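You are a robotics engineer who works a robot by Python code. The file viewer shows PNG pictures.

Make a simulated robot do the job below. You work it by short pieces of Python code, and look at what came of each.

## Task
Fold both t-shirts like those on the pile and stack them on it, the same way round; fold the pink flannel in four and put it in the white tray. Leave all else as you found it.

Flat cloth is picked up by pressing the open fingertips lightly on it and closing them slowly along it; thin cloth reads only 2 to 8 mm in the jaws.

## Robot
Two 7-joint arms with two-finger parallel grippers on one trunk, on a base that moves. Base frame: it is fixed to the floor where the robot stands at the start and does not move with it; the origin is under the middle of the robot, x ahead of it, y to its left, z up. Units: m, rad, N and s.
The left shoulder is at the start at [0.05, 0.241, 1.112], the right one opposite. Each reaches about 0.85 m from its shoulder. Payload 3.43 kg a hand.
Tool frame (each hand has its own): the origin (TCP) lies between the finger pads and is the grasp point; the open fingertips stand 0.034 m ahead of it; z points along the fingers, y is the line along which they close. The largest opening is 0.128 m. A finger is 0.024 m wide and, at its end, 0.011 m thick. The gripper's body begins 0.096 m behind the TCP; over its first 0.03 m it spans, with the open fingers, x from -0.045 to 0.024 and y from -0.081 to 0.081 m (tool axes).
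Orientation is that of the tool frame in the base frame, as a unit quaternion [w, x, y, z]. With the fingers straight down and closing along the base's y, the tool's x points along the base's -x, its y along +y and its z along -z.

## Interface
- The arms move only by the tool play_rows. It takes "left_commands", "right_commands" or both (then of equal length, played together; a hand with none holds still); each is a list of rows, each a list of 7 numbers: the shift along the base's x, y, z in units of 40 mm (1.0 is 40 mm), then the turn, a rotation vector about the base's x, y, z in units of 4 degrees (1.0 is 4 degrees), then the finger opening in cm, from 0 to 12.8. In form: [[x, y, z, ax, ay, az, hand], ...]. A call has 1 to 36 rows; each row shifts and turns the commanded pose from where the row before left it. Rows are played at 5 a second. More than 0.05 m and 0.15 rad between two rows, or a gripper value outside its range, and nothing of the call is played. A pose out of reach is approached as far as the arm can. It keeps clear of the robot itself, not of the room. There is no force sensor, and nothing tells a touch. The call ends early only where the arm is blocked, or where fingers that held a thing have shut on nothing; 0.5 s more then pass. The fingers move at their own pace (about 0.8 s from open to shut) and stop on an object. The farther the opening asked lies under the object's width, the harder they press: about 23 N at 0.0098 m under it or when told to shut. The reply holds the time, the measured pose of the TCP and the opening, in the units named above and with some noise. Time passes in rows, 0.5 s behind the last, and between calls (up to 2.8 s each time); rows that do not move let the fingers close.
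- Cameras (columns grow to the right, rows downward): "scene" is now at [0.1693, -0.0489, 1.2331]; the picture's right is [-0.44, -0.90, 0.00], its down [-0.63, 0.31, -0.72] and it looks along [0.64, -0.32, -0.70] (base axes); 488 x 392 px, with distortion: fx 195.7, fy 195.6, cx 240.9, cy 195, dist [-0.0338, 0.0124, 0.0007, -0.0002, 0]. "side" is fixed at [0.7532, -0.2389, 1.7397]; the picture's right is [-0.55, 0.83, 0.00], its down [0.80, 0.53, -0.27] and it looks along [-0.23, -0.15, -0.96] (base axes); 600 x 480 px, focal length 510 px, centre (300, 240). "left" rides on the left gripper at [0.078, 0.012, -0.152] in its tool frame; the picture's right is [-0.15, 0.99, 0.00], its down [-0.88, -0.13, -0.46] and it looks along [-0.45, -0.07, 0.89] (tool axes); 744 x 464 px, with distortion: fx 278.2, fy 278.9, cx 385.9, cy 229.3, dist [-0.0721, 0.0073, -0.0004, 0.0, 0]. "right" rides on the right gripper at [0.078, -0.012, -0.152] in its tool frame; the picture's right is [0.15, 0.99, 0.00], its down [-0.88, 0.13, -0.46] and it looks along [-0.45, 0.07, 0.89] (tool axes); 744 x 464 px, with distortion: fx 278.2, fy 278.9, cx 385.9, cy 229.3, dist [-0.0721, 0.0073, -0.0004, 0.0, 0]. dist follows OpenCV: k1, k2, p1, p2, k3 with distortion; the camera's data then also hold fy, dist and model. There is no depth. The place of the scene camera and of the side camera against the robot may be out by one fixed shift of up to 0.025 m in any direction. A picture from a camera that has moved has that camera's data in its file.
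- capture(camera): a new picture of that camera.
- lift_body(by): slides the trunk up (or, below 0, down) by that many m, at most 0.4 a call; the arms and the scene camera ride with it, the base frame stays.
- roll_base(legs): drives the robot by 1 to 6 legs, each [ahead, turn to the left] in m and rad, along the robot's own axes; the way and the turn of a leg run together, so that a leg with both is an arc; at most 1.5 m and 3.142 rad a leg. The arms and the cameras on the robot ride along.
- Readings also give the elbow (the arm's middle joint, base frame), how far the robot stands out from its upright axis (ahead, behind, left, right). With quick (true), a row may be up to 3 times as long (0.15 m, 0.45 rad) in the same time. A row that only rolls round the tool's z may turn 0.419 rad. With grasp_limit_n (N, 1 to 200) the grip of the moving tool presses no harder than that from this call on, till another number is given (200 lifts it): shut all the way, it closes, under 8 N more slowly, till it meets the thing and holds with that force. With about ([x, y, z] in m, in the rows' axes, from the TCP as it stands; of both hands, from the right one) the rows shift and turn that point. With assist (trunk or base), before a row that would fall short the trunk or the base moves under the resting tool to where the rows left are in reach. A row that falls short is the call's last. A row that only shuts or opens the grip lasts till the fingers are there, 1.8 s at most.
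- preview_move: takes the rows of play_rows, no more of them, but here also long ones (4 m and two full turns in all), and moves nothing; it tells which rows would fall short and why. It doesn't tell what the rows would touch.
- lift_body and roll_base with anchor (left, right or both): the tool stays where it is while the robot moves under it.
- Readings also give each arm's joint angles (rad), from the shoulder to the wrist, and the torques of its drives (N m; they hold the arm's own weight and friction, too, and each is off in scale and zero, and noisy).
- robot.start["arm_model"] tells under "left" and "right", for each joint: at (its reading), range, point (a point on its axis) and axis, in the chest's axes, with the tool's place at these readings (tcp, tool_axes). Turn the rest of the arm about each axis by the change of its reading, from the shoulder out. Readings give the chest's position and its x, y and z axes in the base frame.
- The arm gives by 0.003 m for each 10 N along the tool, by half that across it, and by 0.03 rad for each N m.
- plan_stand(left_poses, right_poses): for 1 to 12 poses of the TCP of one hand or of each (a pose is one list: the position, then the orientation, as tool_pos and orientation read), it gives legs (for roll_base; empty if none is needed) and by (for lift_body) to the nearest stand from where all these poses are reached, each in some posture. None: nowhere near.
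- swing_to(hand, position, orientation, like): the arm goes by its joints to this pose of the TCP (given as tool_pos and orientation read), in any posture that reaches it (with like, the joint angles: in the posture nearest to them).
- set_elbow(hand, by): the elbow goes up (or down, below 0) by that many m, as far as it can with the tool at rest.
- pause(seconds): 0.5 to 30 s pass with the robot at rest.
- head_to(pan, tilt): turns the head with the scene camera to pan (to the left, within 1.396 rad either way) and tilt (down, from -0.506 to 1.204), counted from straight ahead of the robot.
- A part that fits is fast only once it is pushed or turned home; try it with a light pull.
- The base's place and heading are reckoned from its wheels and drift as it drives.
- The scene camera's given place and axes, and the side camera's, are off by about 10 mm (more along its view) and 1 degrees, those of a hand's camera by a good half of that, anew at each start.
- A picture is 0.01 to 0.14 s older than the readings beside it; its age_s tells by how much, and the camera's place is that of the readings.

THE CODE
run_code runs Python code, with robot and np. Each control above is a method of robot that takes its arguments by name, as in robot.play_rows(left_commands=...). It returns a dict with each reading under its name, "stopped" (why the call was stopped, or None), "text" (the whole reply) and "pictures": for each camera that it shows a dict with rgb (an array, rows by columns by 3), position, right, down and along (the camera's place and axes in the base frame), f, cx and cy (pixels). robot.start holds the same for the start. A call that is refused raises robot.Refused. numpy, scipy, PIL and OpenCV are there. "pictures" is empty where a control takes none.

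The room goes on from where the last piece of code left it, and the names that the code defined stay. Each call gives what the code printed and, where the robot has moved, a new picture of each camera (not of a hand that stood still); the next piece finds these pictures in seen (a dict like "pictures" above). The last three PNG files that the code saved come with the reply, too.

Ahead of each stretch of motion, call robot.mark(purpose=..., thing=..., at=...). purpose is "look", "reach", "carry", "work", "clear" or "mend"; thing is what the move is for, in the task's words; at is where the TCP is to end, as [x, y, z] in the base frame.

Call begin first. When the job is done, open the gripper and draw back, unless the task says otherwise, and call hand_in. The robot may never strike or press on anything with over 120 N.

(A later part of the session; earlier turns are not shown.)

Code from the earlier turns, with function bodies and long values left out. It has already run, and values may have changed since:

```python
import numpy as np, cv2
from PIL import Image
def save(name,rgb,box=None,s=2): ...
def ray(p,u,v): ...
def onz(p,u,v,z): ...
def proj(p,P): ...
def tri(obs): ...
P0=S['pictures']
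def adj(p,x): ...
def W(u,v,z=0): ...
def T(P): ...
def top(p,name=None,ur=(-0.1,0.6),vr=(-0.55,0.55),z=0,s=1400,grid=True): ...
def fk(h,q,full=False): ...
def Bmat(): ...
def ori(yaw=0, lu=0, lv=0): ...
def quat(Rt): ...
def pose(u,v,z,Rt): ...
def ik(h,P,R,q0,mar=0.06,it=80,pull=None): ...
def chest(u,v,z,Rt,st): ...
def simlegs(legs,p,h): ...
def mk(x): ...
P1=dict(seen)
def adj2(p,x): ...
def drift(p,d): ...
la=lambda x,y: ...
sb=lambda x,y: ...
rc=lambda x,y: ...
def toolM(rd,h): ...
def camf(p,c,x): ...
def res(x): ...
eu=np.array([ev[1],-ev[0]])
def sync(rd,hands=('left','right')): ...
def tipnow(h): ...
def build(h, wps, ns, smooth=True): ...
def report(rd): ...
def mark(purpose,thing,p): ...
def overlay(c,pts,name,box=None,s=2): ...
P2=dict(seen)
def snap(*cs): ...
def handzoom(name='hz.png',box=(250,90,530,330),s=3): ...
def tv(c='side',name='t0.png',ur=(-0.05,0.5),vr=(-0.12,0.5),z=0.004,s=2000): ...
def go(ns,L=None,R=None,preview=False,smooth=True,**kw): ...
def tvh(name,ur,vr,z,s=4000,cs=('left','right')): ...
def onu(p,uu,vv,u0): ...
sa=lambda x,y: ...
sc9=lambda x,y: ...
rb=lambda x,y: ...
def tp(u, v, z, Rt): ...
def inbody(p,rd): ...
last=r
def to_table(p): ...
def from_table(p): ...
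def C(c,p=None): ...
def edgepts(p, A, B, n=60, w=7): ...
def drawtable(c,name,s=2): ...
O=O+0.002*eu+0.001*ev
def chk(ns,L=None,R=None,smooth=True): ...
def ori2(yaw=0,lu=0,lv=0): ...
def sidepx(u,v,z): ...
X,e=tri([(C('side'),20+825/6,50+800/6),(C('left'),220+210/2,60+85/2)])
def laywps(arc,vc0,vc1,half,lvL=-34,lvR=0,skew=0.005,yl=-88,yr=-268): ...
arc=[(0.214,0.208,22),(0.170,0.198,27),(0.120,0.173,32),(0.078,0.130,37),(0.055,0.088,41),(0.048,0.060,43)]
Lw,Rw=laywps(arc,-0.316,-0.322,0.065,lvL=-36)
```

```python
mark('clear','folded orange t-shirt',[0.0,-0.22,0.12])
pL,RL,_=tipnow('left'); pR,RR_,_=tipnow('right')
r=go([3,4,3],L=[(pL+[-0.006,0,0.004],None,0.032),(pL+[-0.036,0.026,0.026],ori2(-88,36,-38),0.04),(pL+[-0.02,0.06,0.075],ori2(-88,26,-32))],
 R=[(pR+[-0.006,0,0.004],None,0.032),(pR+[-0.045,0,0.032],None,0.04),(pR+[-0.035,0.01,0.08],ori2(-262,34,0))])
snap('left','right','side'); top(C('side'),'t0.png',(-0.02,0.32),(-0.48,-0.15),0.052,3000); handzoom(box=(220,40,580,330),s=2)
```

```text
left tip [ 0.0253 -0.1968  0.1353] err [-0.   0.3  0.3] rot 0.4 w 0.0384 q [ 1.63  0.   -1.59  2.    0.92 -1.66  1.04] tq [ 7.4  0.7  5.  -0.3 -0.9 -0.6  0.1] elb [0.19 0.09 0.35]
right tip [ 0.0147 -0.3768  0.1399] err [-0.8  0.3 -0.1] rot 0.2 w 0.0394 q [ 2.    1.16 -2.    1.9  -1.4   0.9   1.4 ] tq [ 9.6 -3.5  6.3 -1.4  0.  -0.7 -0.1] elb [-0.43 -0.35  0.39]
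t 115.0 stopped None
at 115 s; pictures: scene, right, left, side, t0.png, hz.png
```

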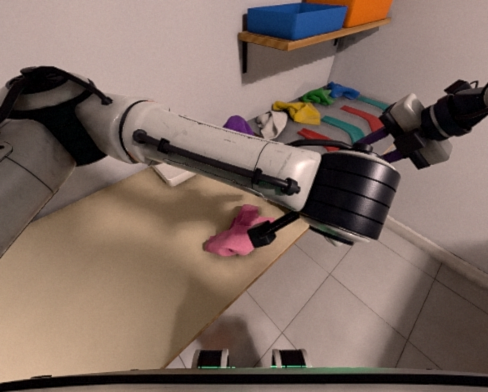

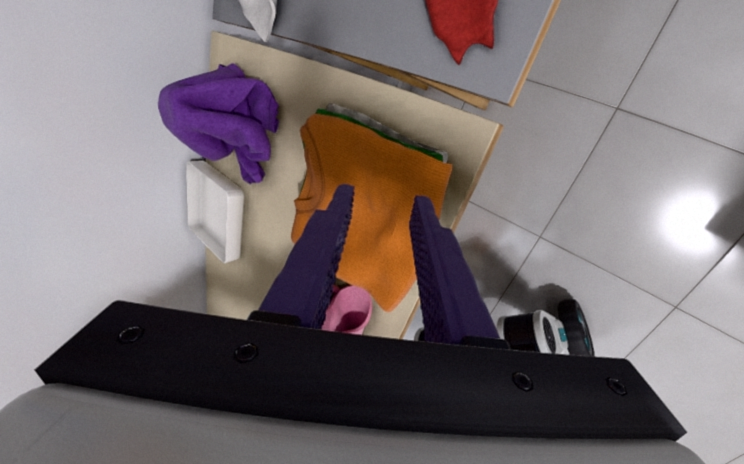

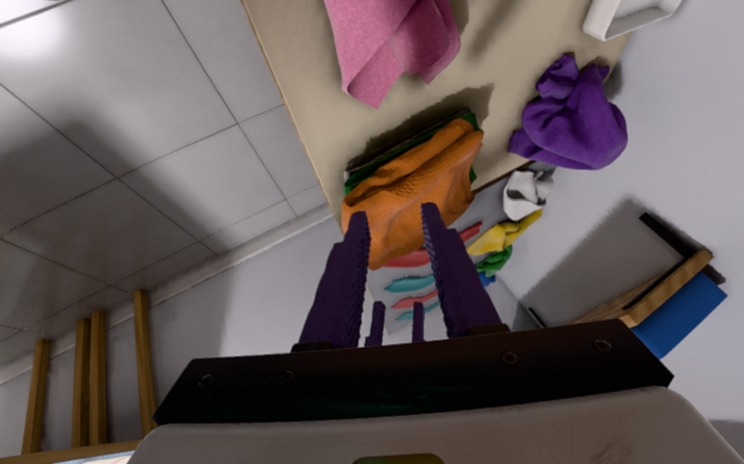

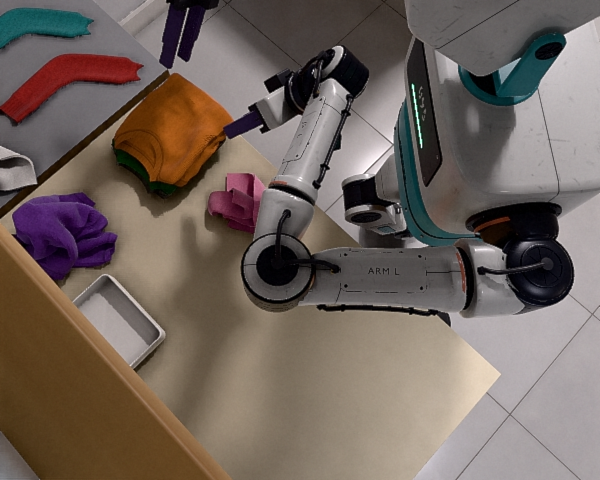

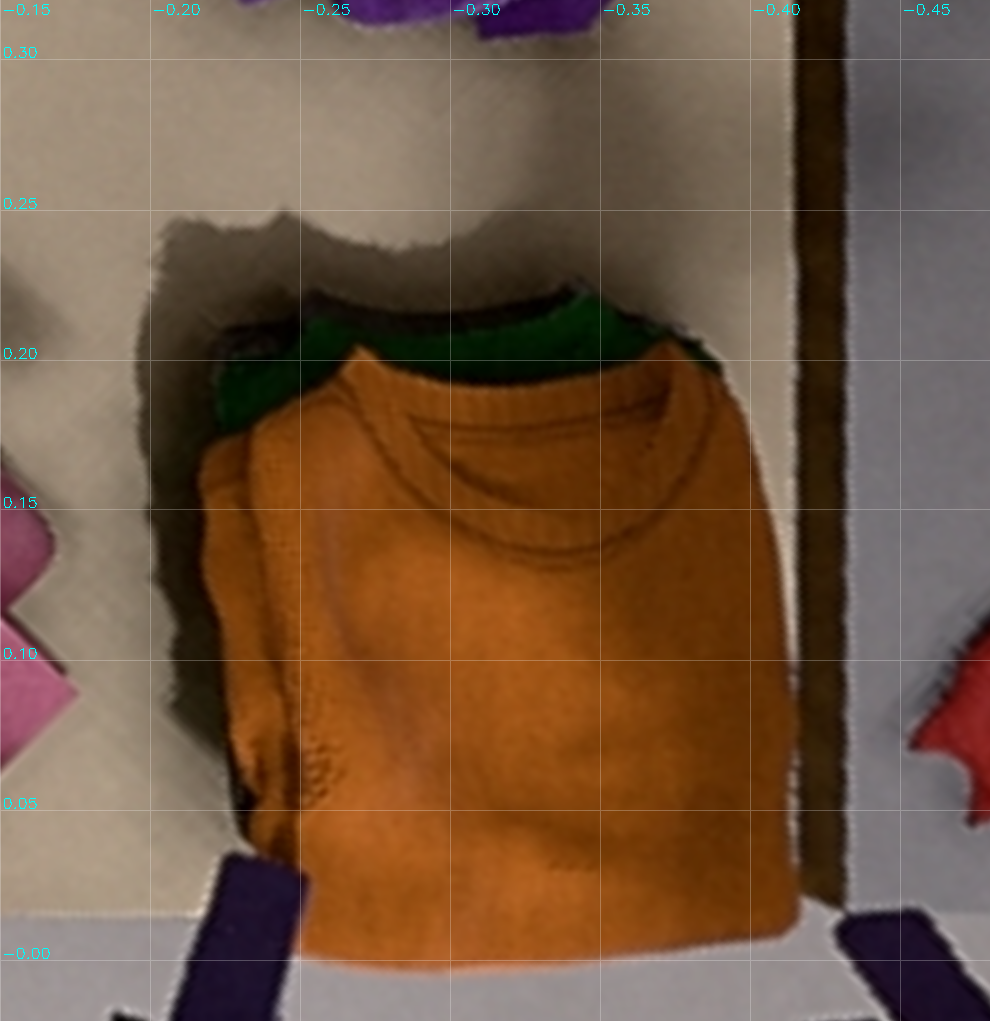

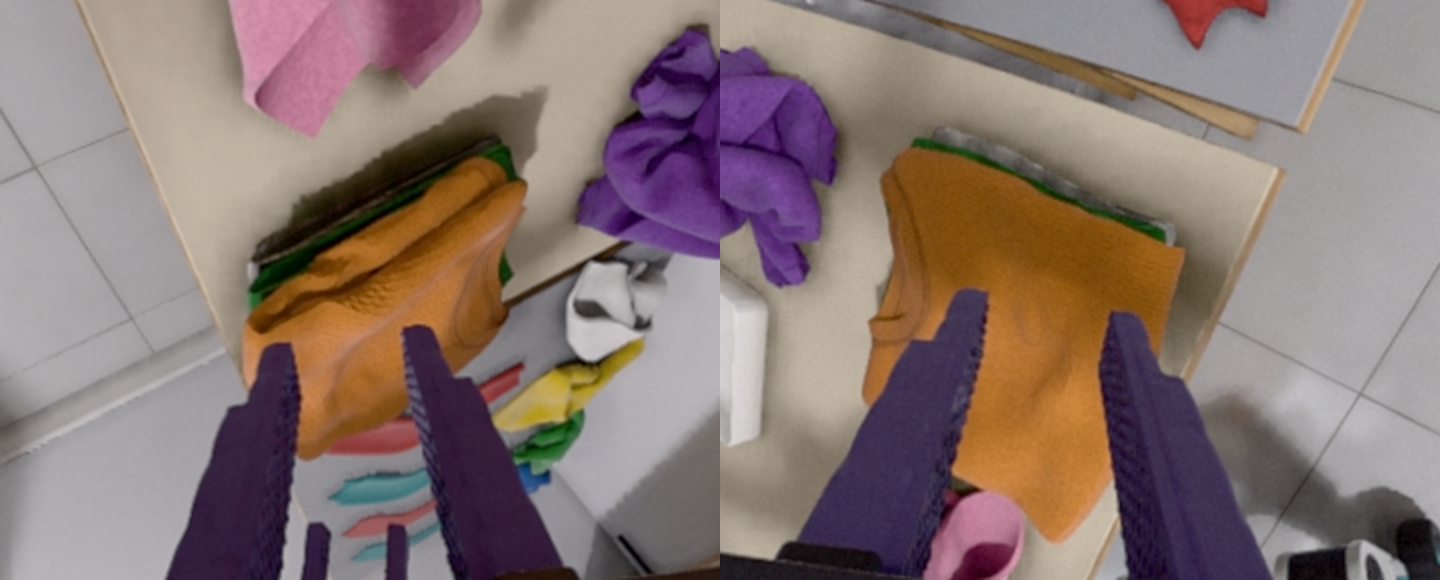

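```python
def enh(rgb,box,s,g=0.6):
    im=Image.fromarray(np.asarray(rgb).astype(np.uint8)).crop(box); im=np.asarray(im.resize((int(im.width*s),int(im.height*s)),Image.LANCZOS)).astype(float)
    return (255*(im/255)**g).astype(np.uint8)
def purp(rgb,box,s):
    im=enh(rgb,box,s,1.0).astype(float); y=0.35*im[...,0]+0.15*im[...,1]+0.5*im[...,2]
    m=(im[...,2]>im[...,1]*1.5)&(im[...,0]>im[...,1]*1.2)
    lo,hi=(np.percentile(y[m],1),np.percentile(y[m],99.5)) if m.sum()>100 else (0,255)
    g=np.clip((y-lo)/(hi-lo),0,1)*235+10
    out=im*0.6; out[m]=np.c_[g[m]*0.95,g[m]*0.85,g[m]]
    return out.astype(np.uint8)
def hcat(ims,name):
    H=max(i.shape[0] for i in ims); Image.fromarray(np.hstack([np.pad(i,((0,H-i.shape[0]),(0,4),(0,0))) for i in ims])).save(name)
hcat([enh(P2['right']['rgb'],(0,130,140,340),5),enh(P1['right']['rgb'],(275,245,410,345),6)],'a.png')
hcat([enh(seen['side']['rgb'],(0,180,130,295),7),enh(seen['left']['rgb'],(500,40,640,180),6)],'b.png')
hcat([enh(seen['right']['rgb'],(150,55,290,195),6),enh(P0['left']['rgb'],(70,340,180,435),7)],'c.png')
```

```text
at 115 s; pictures: a.png, b.png, c.png
```

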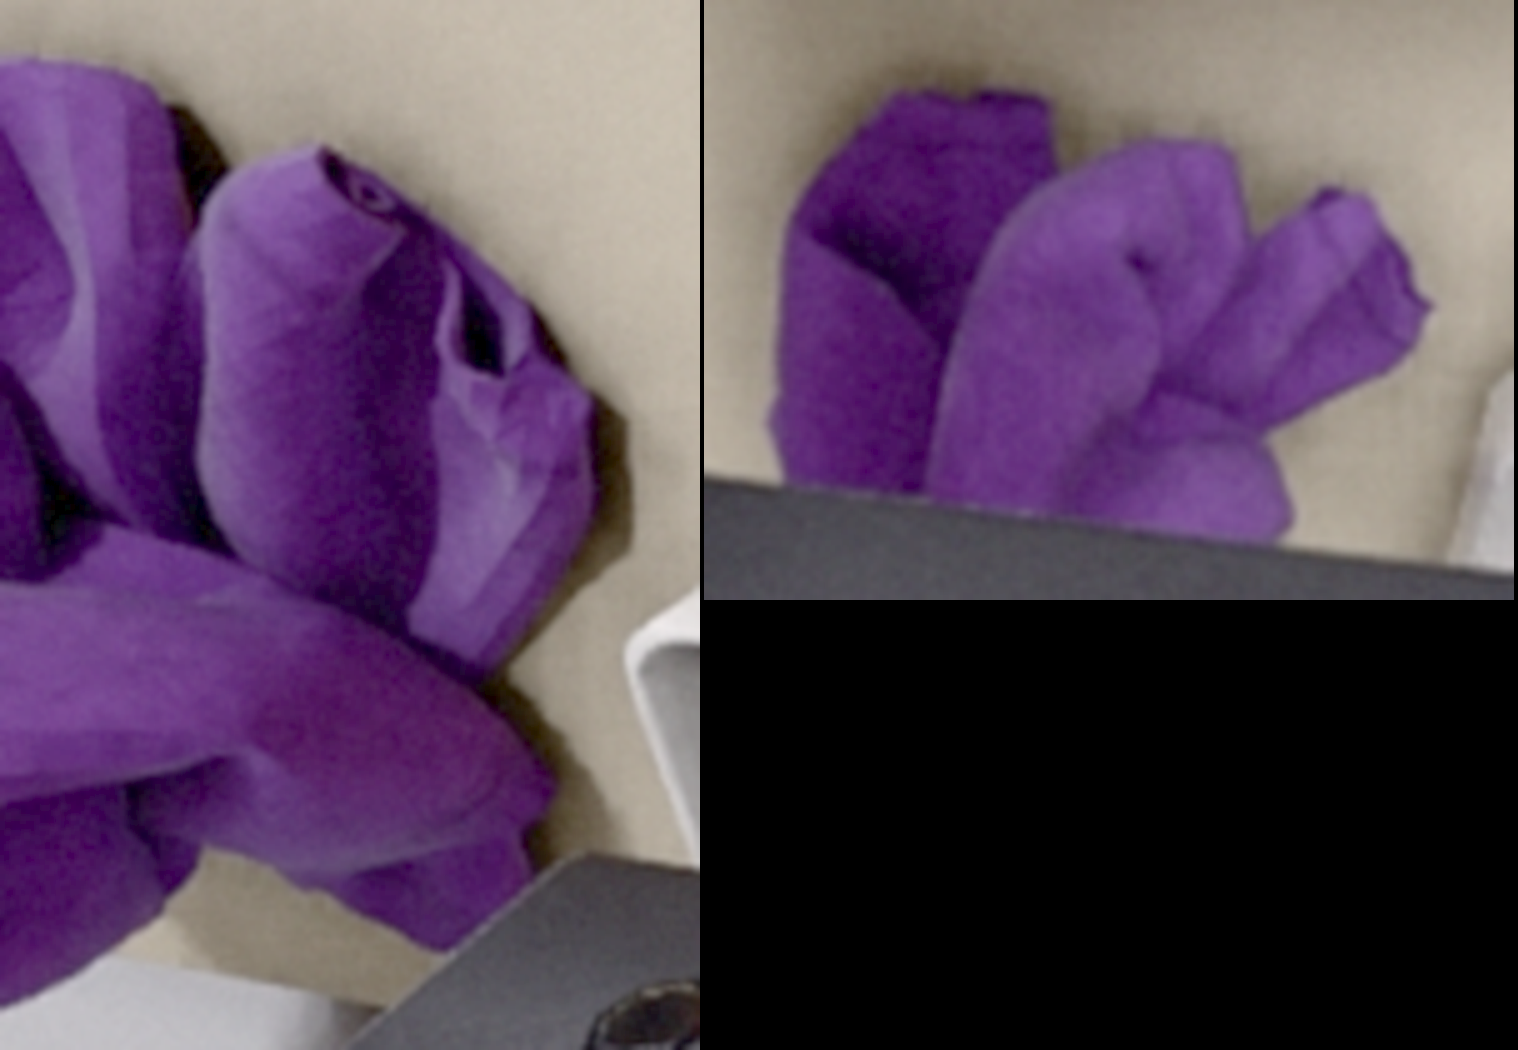

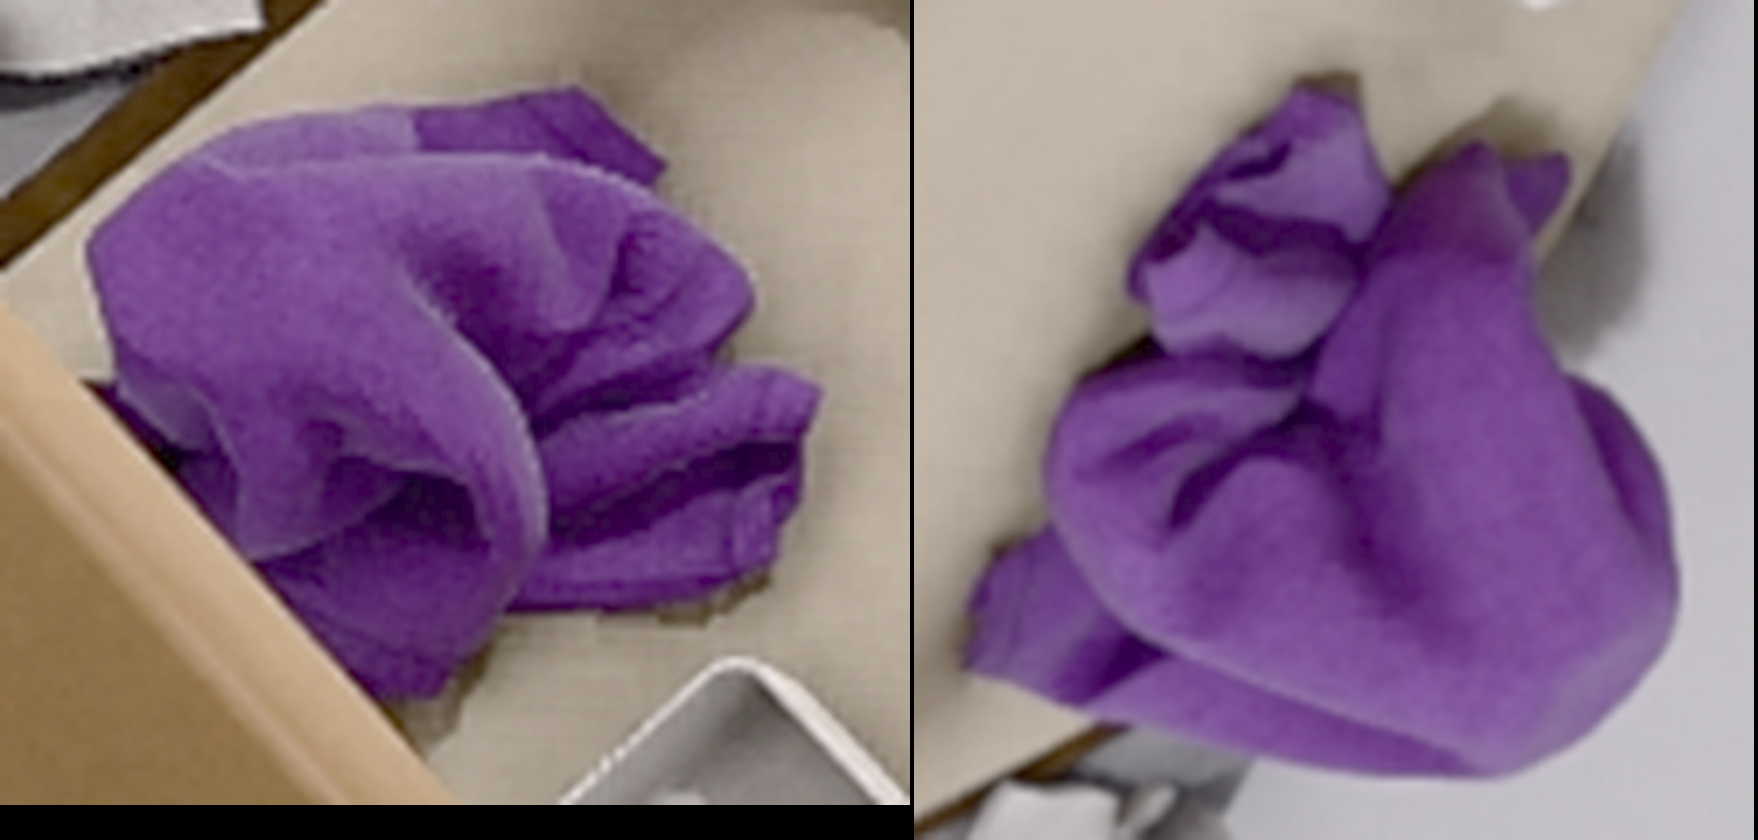

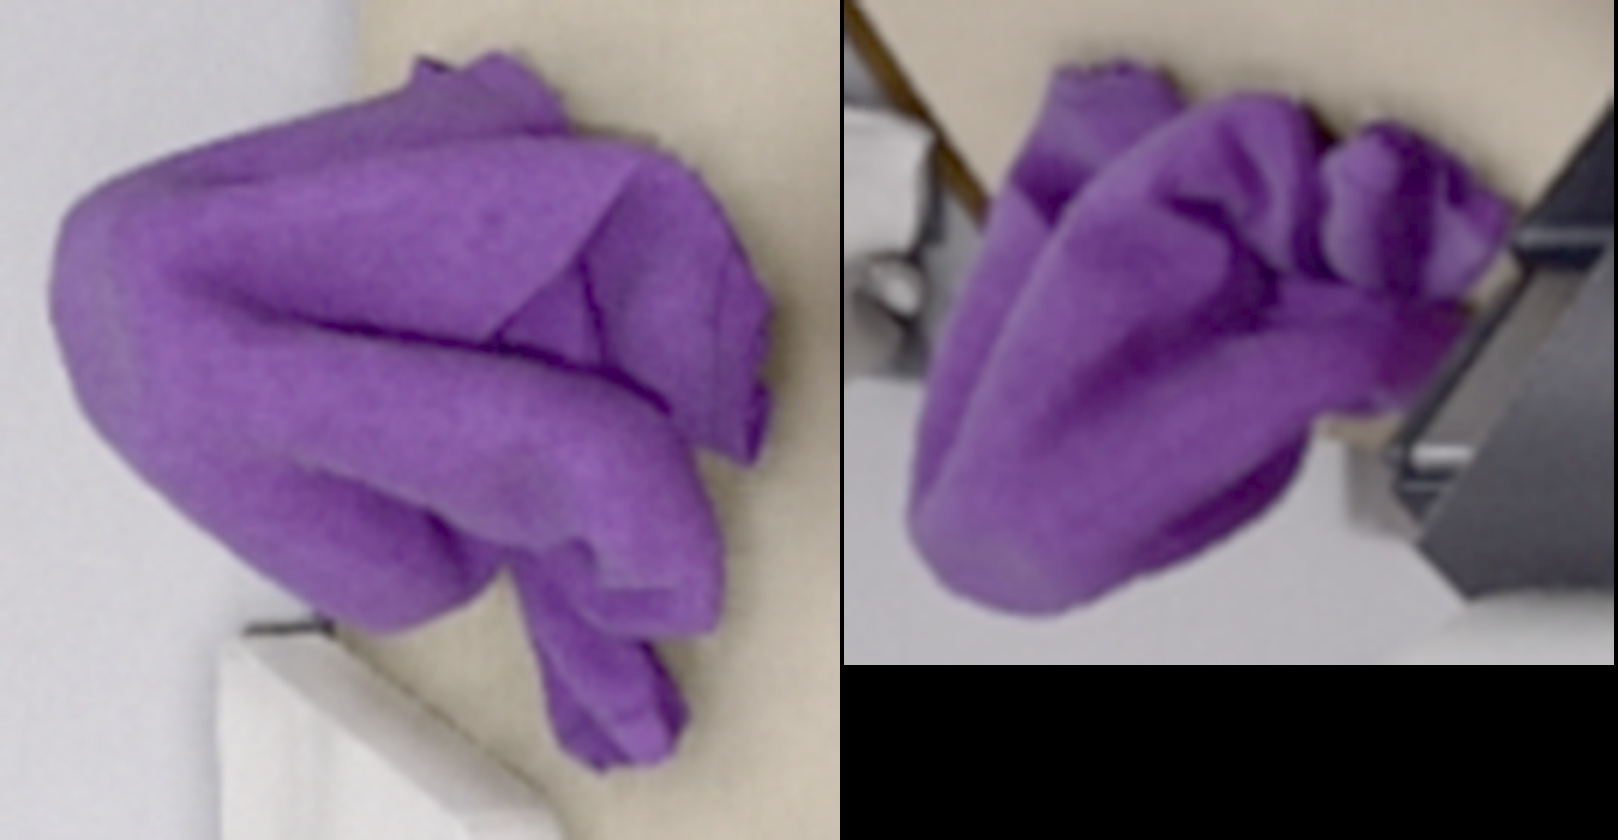

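```python
hT=np.arctan2(eu[1],eu[0]); dh=hT-last['robot x, y, heading'][2]; print(dh)
mark('reach','purple t-shirt',[0.295,-0.075,0.14])
r=robot.roll_base(legs=[[0.0,float(dh)]]); last=r; sync(r); report(r); print('base',T(r['chest position']),r['robot x, y, heading'])
snap('left','right','side','scene'); drawtable('right','a.png'); drawtable('left','b.png'); drawtable('scene','c.png',3)
```

```text
0.7339394796890173
left tip [0.2009 0.0629 0.1349] err [0. 0. 0.] rot 0.0 w 0.0384 q [ 1.63  0.   -1.59  2.    0.92 -1.66  1.04] tq [ 8.   1.   5.5 -0.2 -1.  -0.5  0. ] elb [0.13 0.38 0.35]
right tip [ 0.3146 -0.077   0.14  ] err [0. 0. 0.] rot 0.0 w 0.0394 q [ 2.    1.16 -2.    1.9  -1.4   0.89  1.38] tq [ 8.8 -3.1  6.6 -1.6 -0.1 -0.8 -0.1] elb [-0.04 -0.36  0.39]
t 117.5 stopped None
base [-0.22311906  0.1597286   0.33550306] [0.2788, -0.1754, -0.191]
at 118 s; pictures: scene, right, left, side, a.png, b.png, c.png
```

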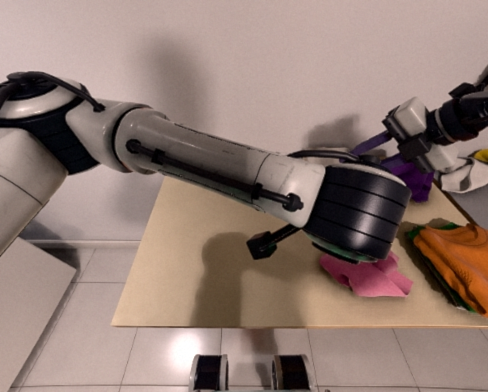

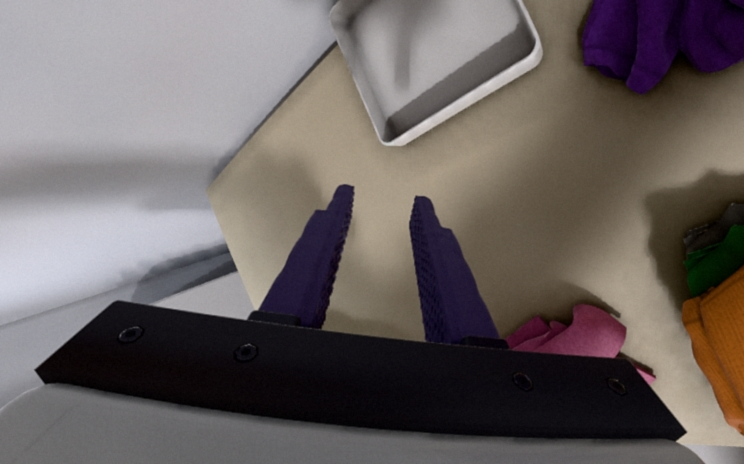

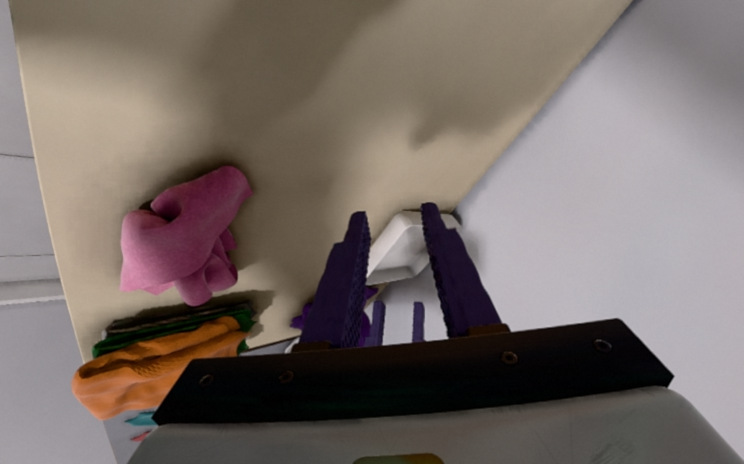

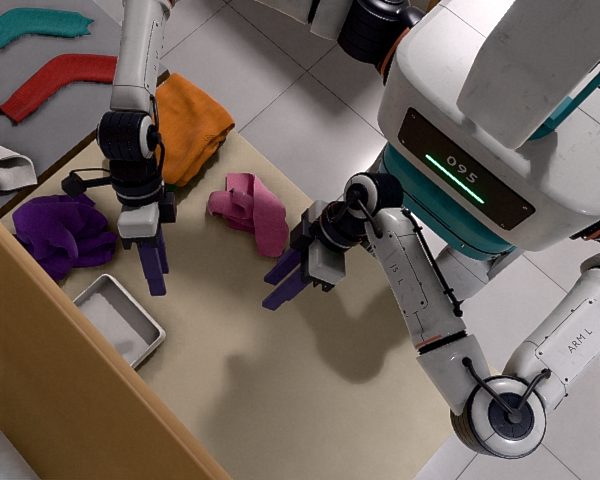

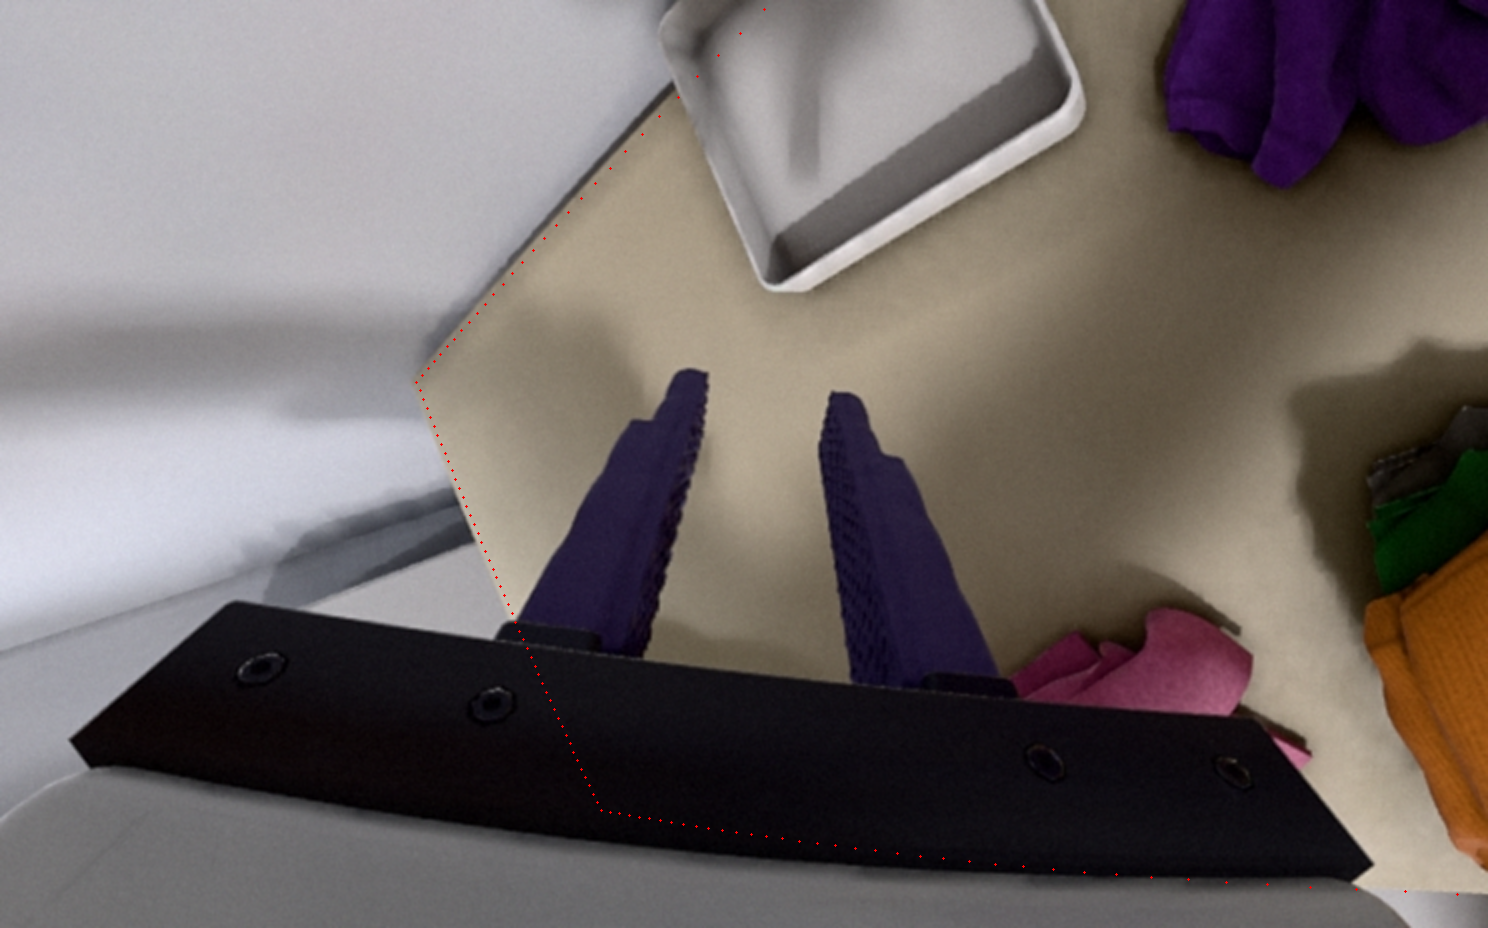

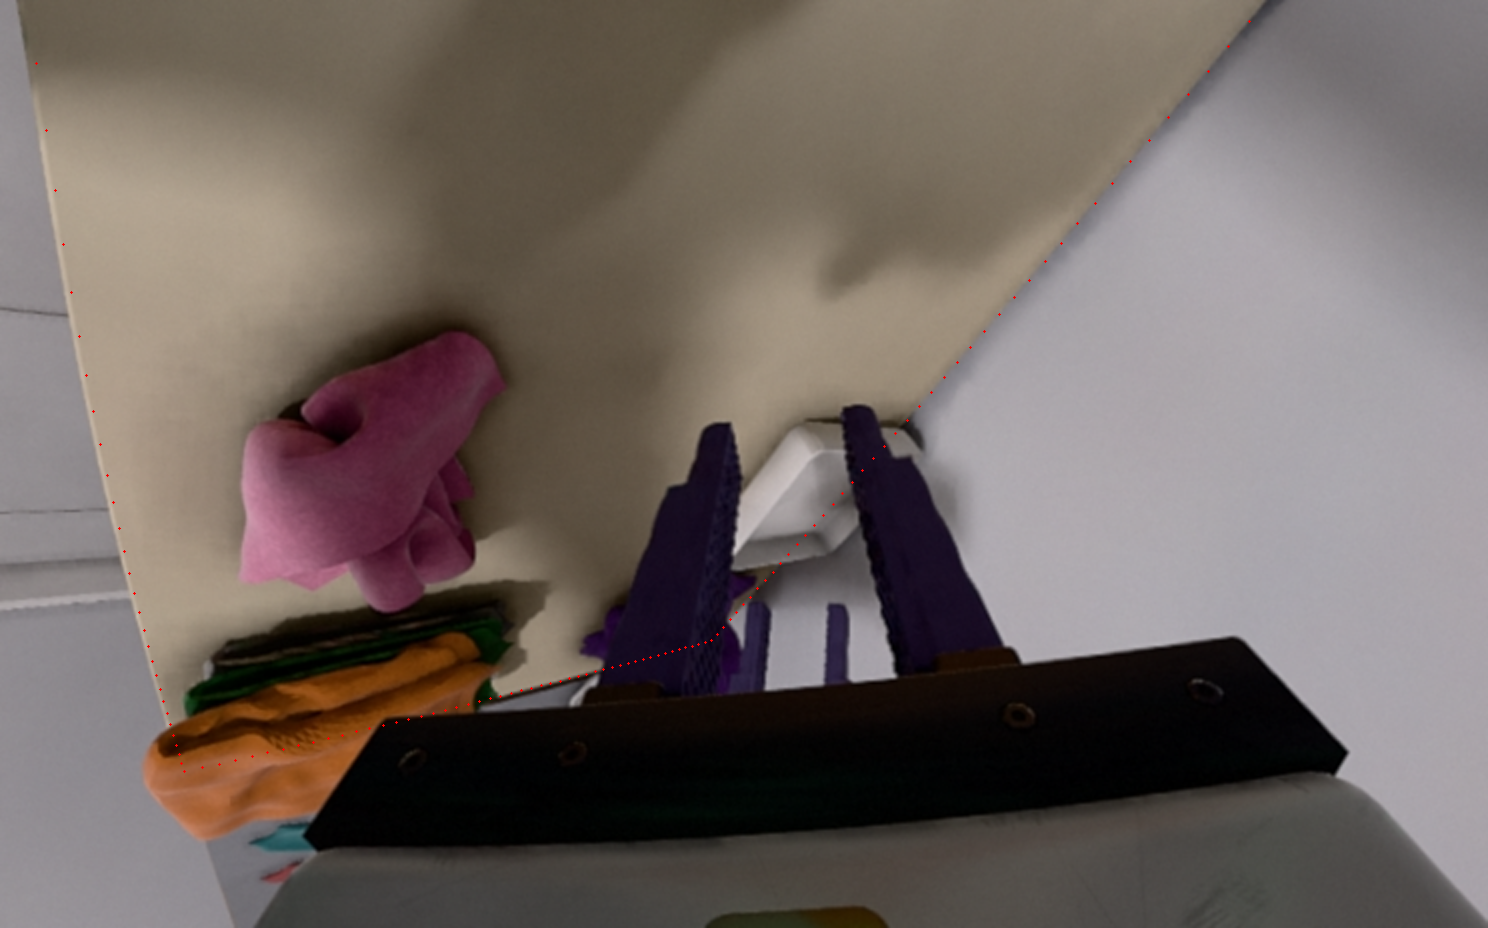

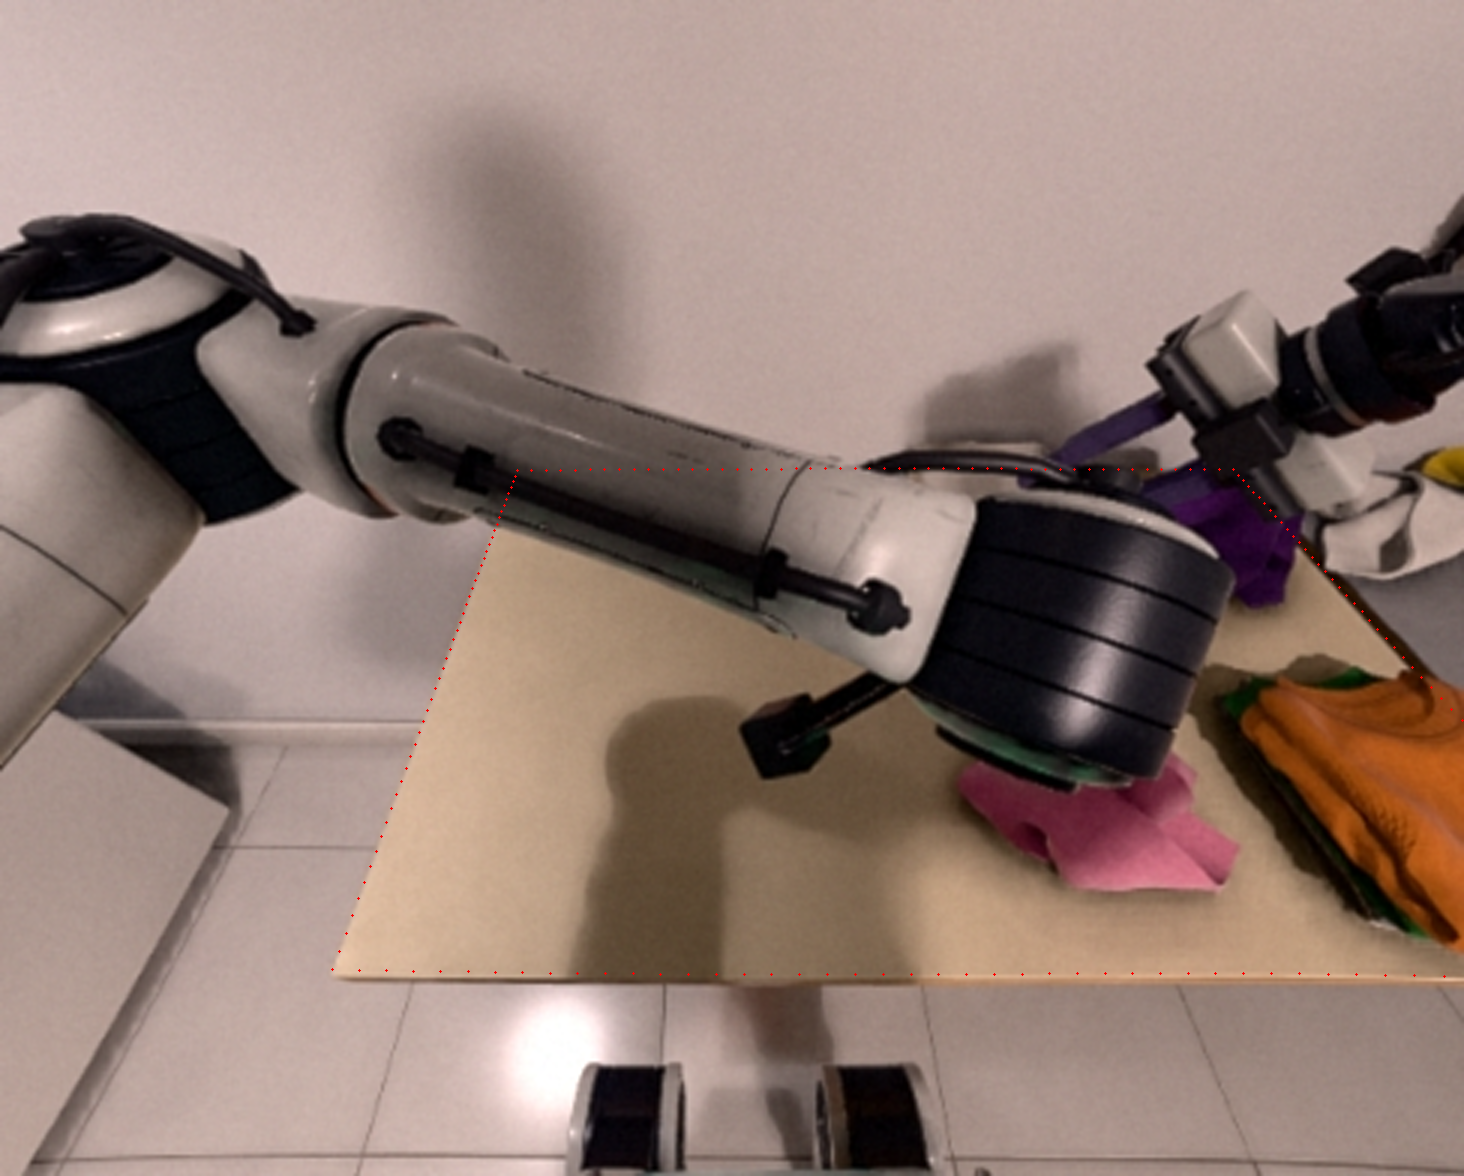

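```python
O=O-0.0015*eu
mark('reach','purple t-shirt, a hemmed edge',[0.29,-0.31,0.085])
r=go([6,6],L=[([0.20,0.23,0.18],ori2(-45,22,-14),0.045),([0.19,0.38,0.20],ori2(-45,8,-8),0.045)],R=[([0.285,-0.2,0.13],ori2(-235,22,10),0.045),([0.285,-0.31,0.085],ori2(-245,14,0),0.045)])
snap('right','scene'); hcat([enh(seen['right']['rgb'],(130,40,430,330),4)],'a.png'); hcat([enh(seen['scene']['rgb'],(360,120,460,230),8)],'b.png')
```

```text
left tip [0.1899 0.3803 0.2003] err [-0.2  0.3  0.3] rot 0.3 w 0.0456 q [ 1.61  1.01 -1.17  2.05  1.75 -1.75  0.27] tq [ 7.1  0.6  4.3 -1.2 -0.3 -0.1  0. ] elb [0.01 0.65 0.35]
right tip [ 0.2848 -0.3097  0.0847] err [-0.1  0.4 -0.3] rot 0.3 w 0.0456 q [ 2.02  1.3  -2.09  1.61 -1.53  1.25  1.44] tq [ 9.4 -5.4  6.1 -0.7 -0.3 -0.2 -0.1] elb [-0.07 -0.37  0.37]
t 120.5 stopped None
at 120 s; pictures: scene, right, left, side, a.png, b.png
```

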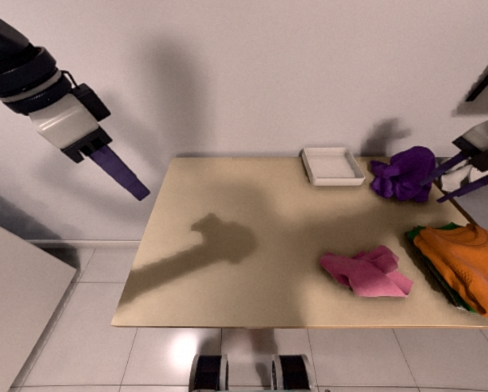

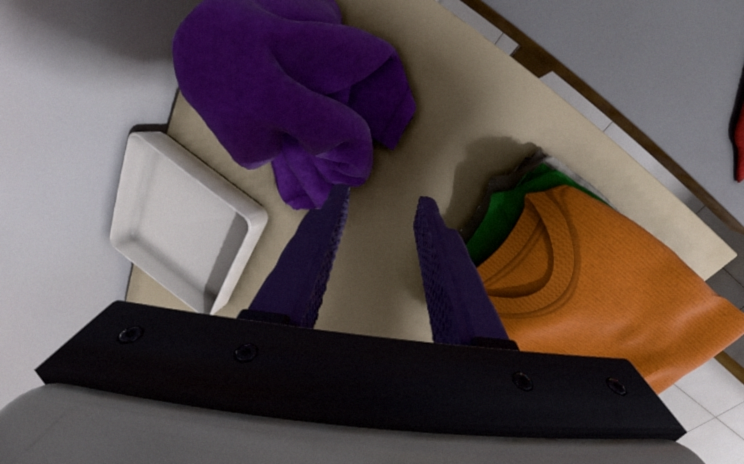

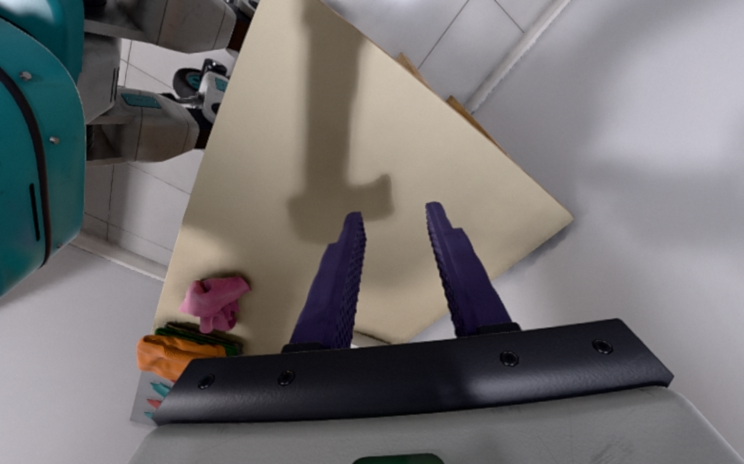

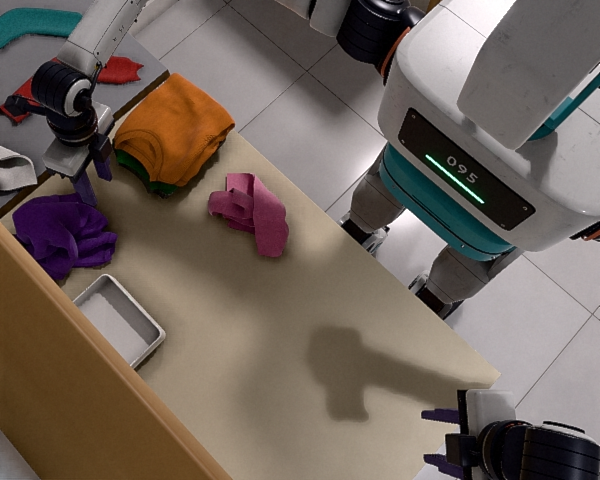

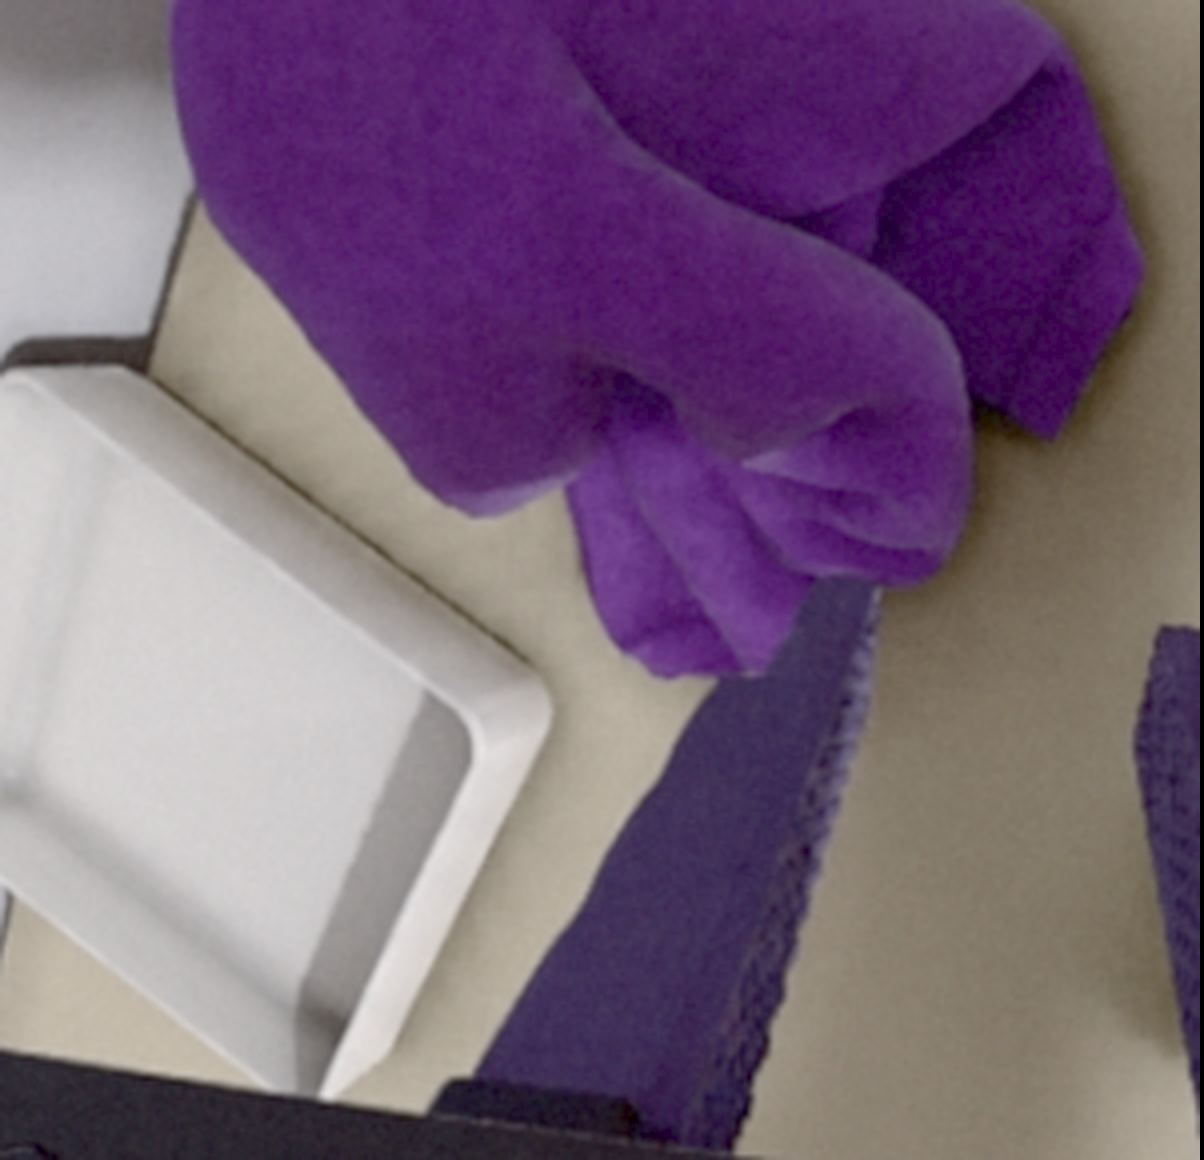

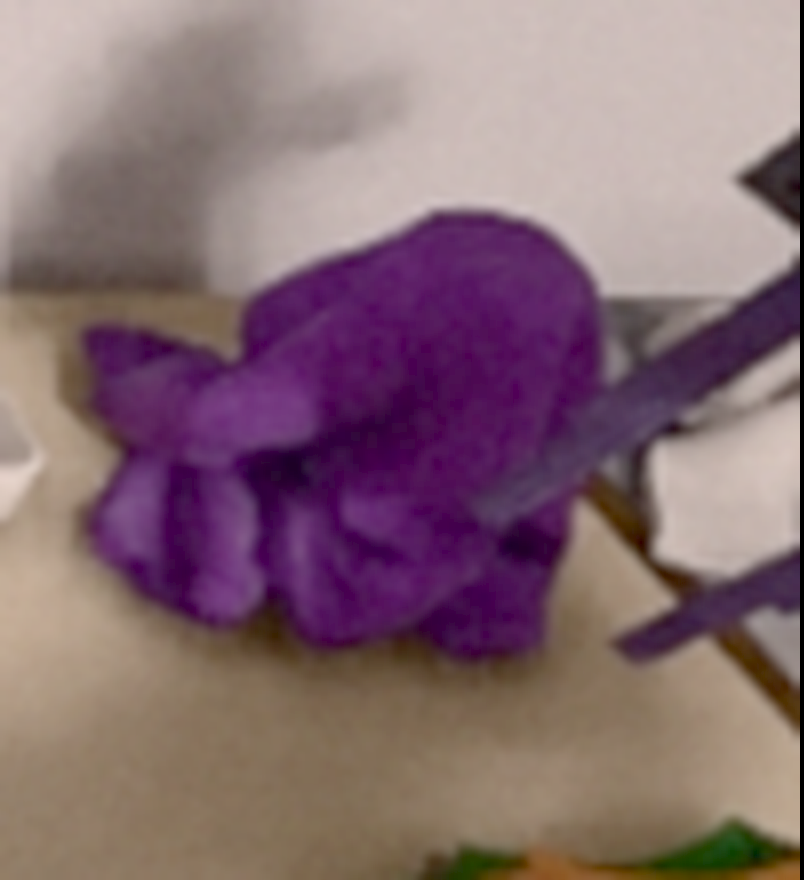

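```python
top(C('right'),'t0.png',(0.26,0.42),(-0.42,-0.26),0.008,5000)
X,e=tri([(C('right'),130+1052/4,40+440/4),(C('side',P0['side']),668/7,180+163/7)]); print(T(X).round(3),e)
X,e=tri([(C('right'),130+1142/4,40+270/4),(C('side',P0['side']),577/7,180+88/7)]); print(T(X).round(3),e)
```

```text
[ 0.309 -0.332  0.012] [0.0008, 0.0008]
[ 0.314 -0.371  0.006] [0.0014, 0.0014]
at 120 s; pictures: t0.png
```

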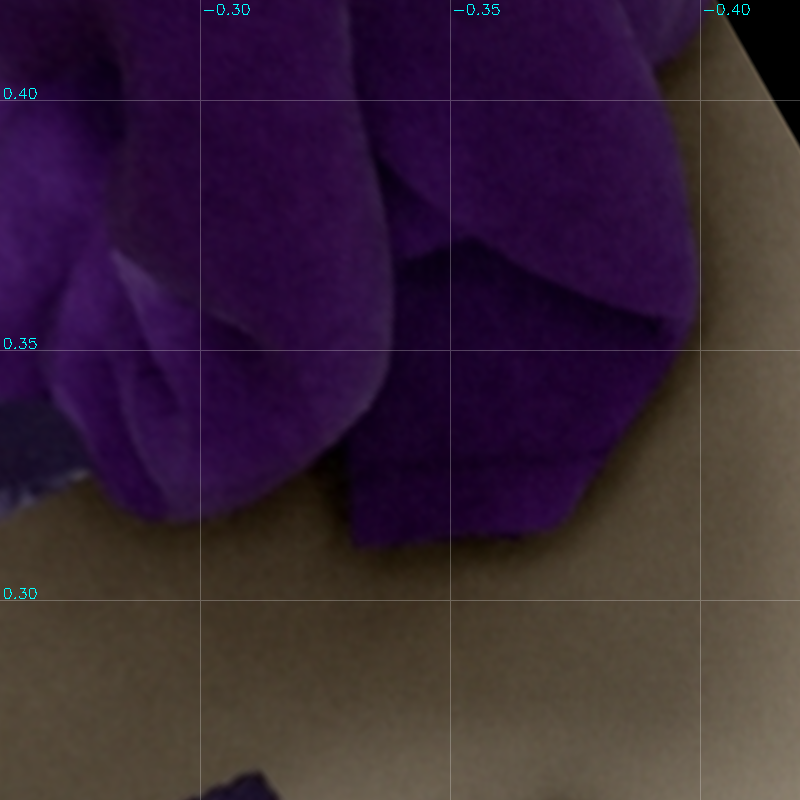

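```python
mark('reach','purple t-shirt, hemmed corner',[0.326,-0.347,0.004])
r=go([4,3],R=[([0.312,-0.35,0.045],ori2(-268,7,0),0.038),([0.326,-0.348,0.004],)])
mark('work','purple t-shirt: pinch the corner',[0.342,-0.347,0.004])
r=go([6,1,1],R=[([0.342,-0.348,0.004],None,0.007),(None,None,0.0),None],smooth=False)
snap('right'); hcat([enh(seen['right']['rgb'],(230,70,480,300),4)],'a.png')
```

```text
left tip [0.189  0.3807 0.2006] err [-1.1  0.7  0.6] rot 0.3 w 0.0456 q [ 1.62  1.01 -1.17  2.05  1.74 -1.75  0.27] tq [ 6.4  0.5  4.5 -0.5 -0.2  0.2  0.1] elb [0.01 0.65 0.35]
right tip [ 0.3257 -0.3474  0.0075] err [-0.4  0.6  3.5] rot 0.2 w 0.0384 q [ 1.76  1.03 -2.12  1.12 -1.31  1.14  1.57] tq [ 9.1 -3.1  3.6 -1.3 -0.  -0.5 -0. ] elb [ 0.   -0.34  0.36]
t 122.2 stopped None
left tip [0.1891 0.3808 0.2005] err [-1.   0.8  0.5] rot 0.3 w 0.0456 q [ 1.62  1.01 -1.17  2.05  1.74 -1.75  0.27] tq [ 6.8  0.6  4.5 -0.9 -0.1  0.   0. ] elb [0.01 0.65 0.35]
right tip [ 0.343  -0.3469  0.0086] err [0.8 1.2 4.6] rot 0.3 w 0.004 q [ 1.73  0.97 -2.1   1.02 -1.27  1.16  1.53] tq [ 8.3 -2.2  2.3 -1.8 -0.2 -0.2 -0.1] elb [ 0.02 -0.33  0.36]
t 124.6 stopped None
at 125 s; pictures: scene, right, side, a.png
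```

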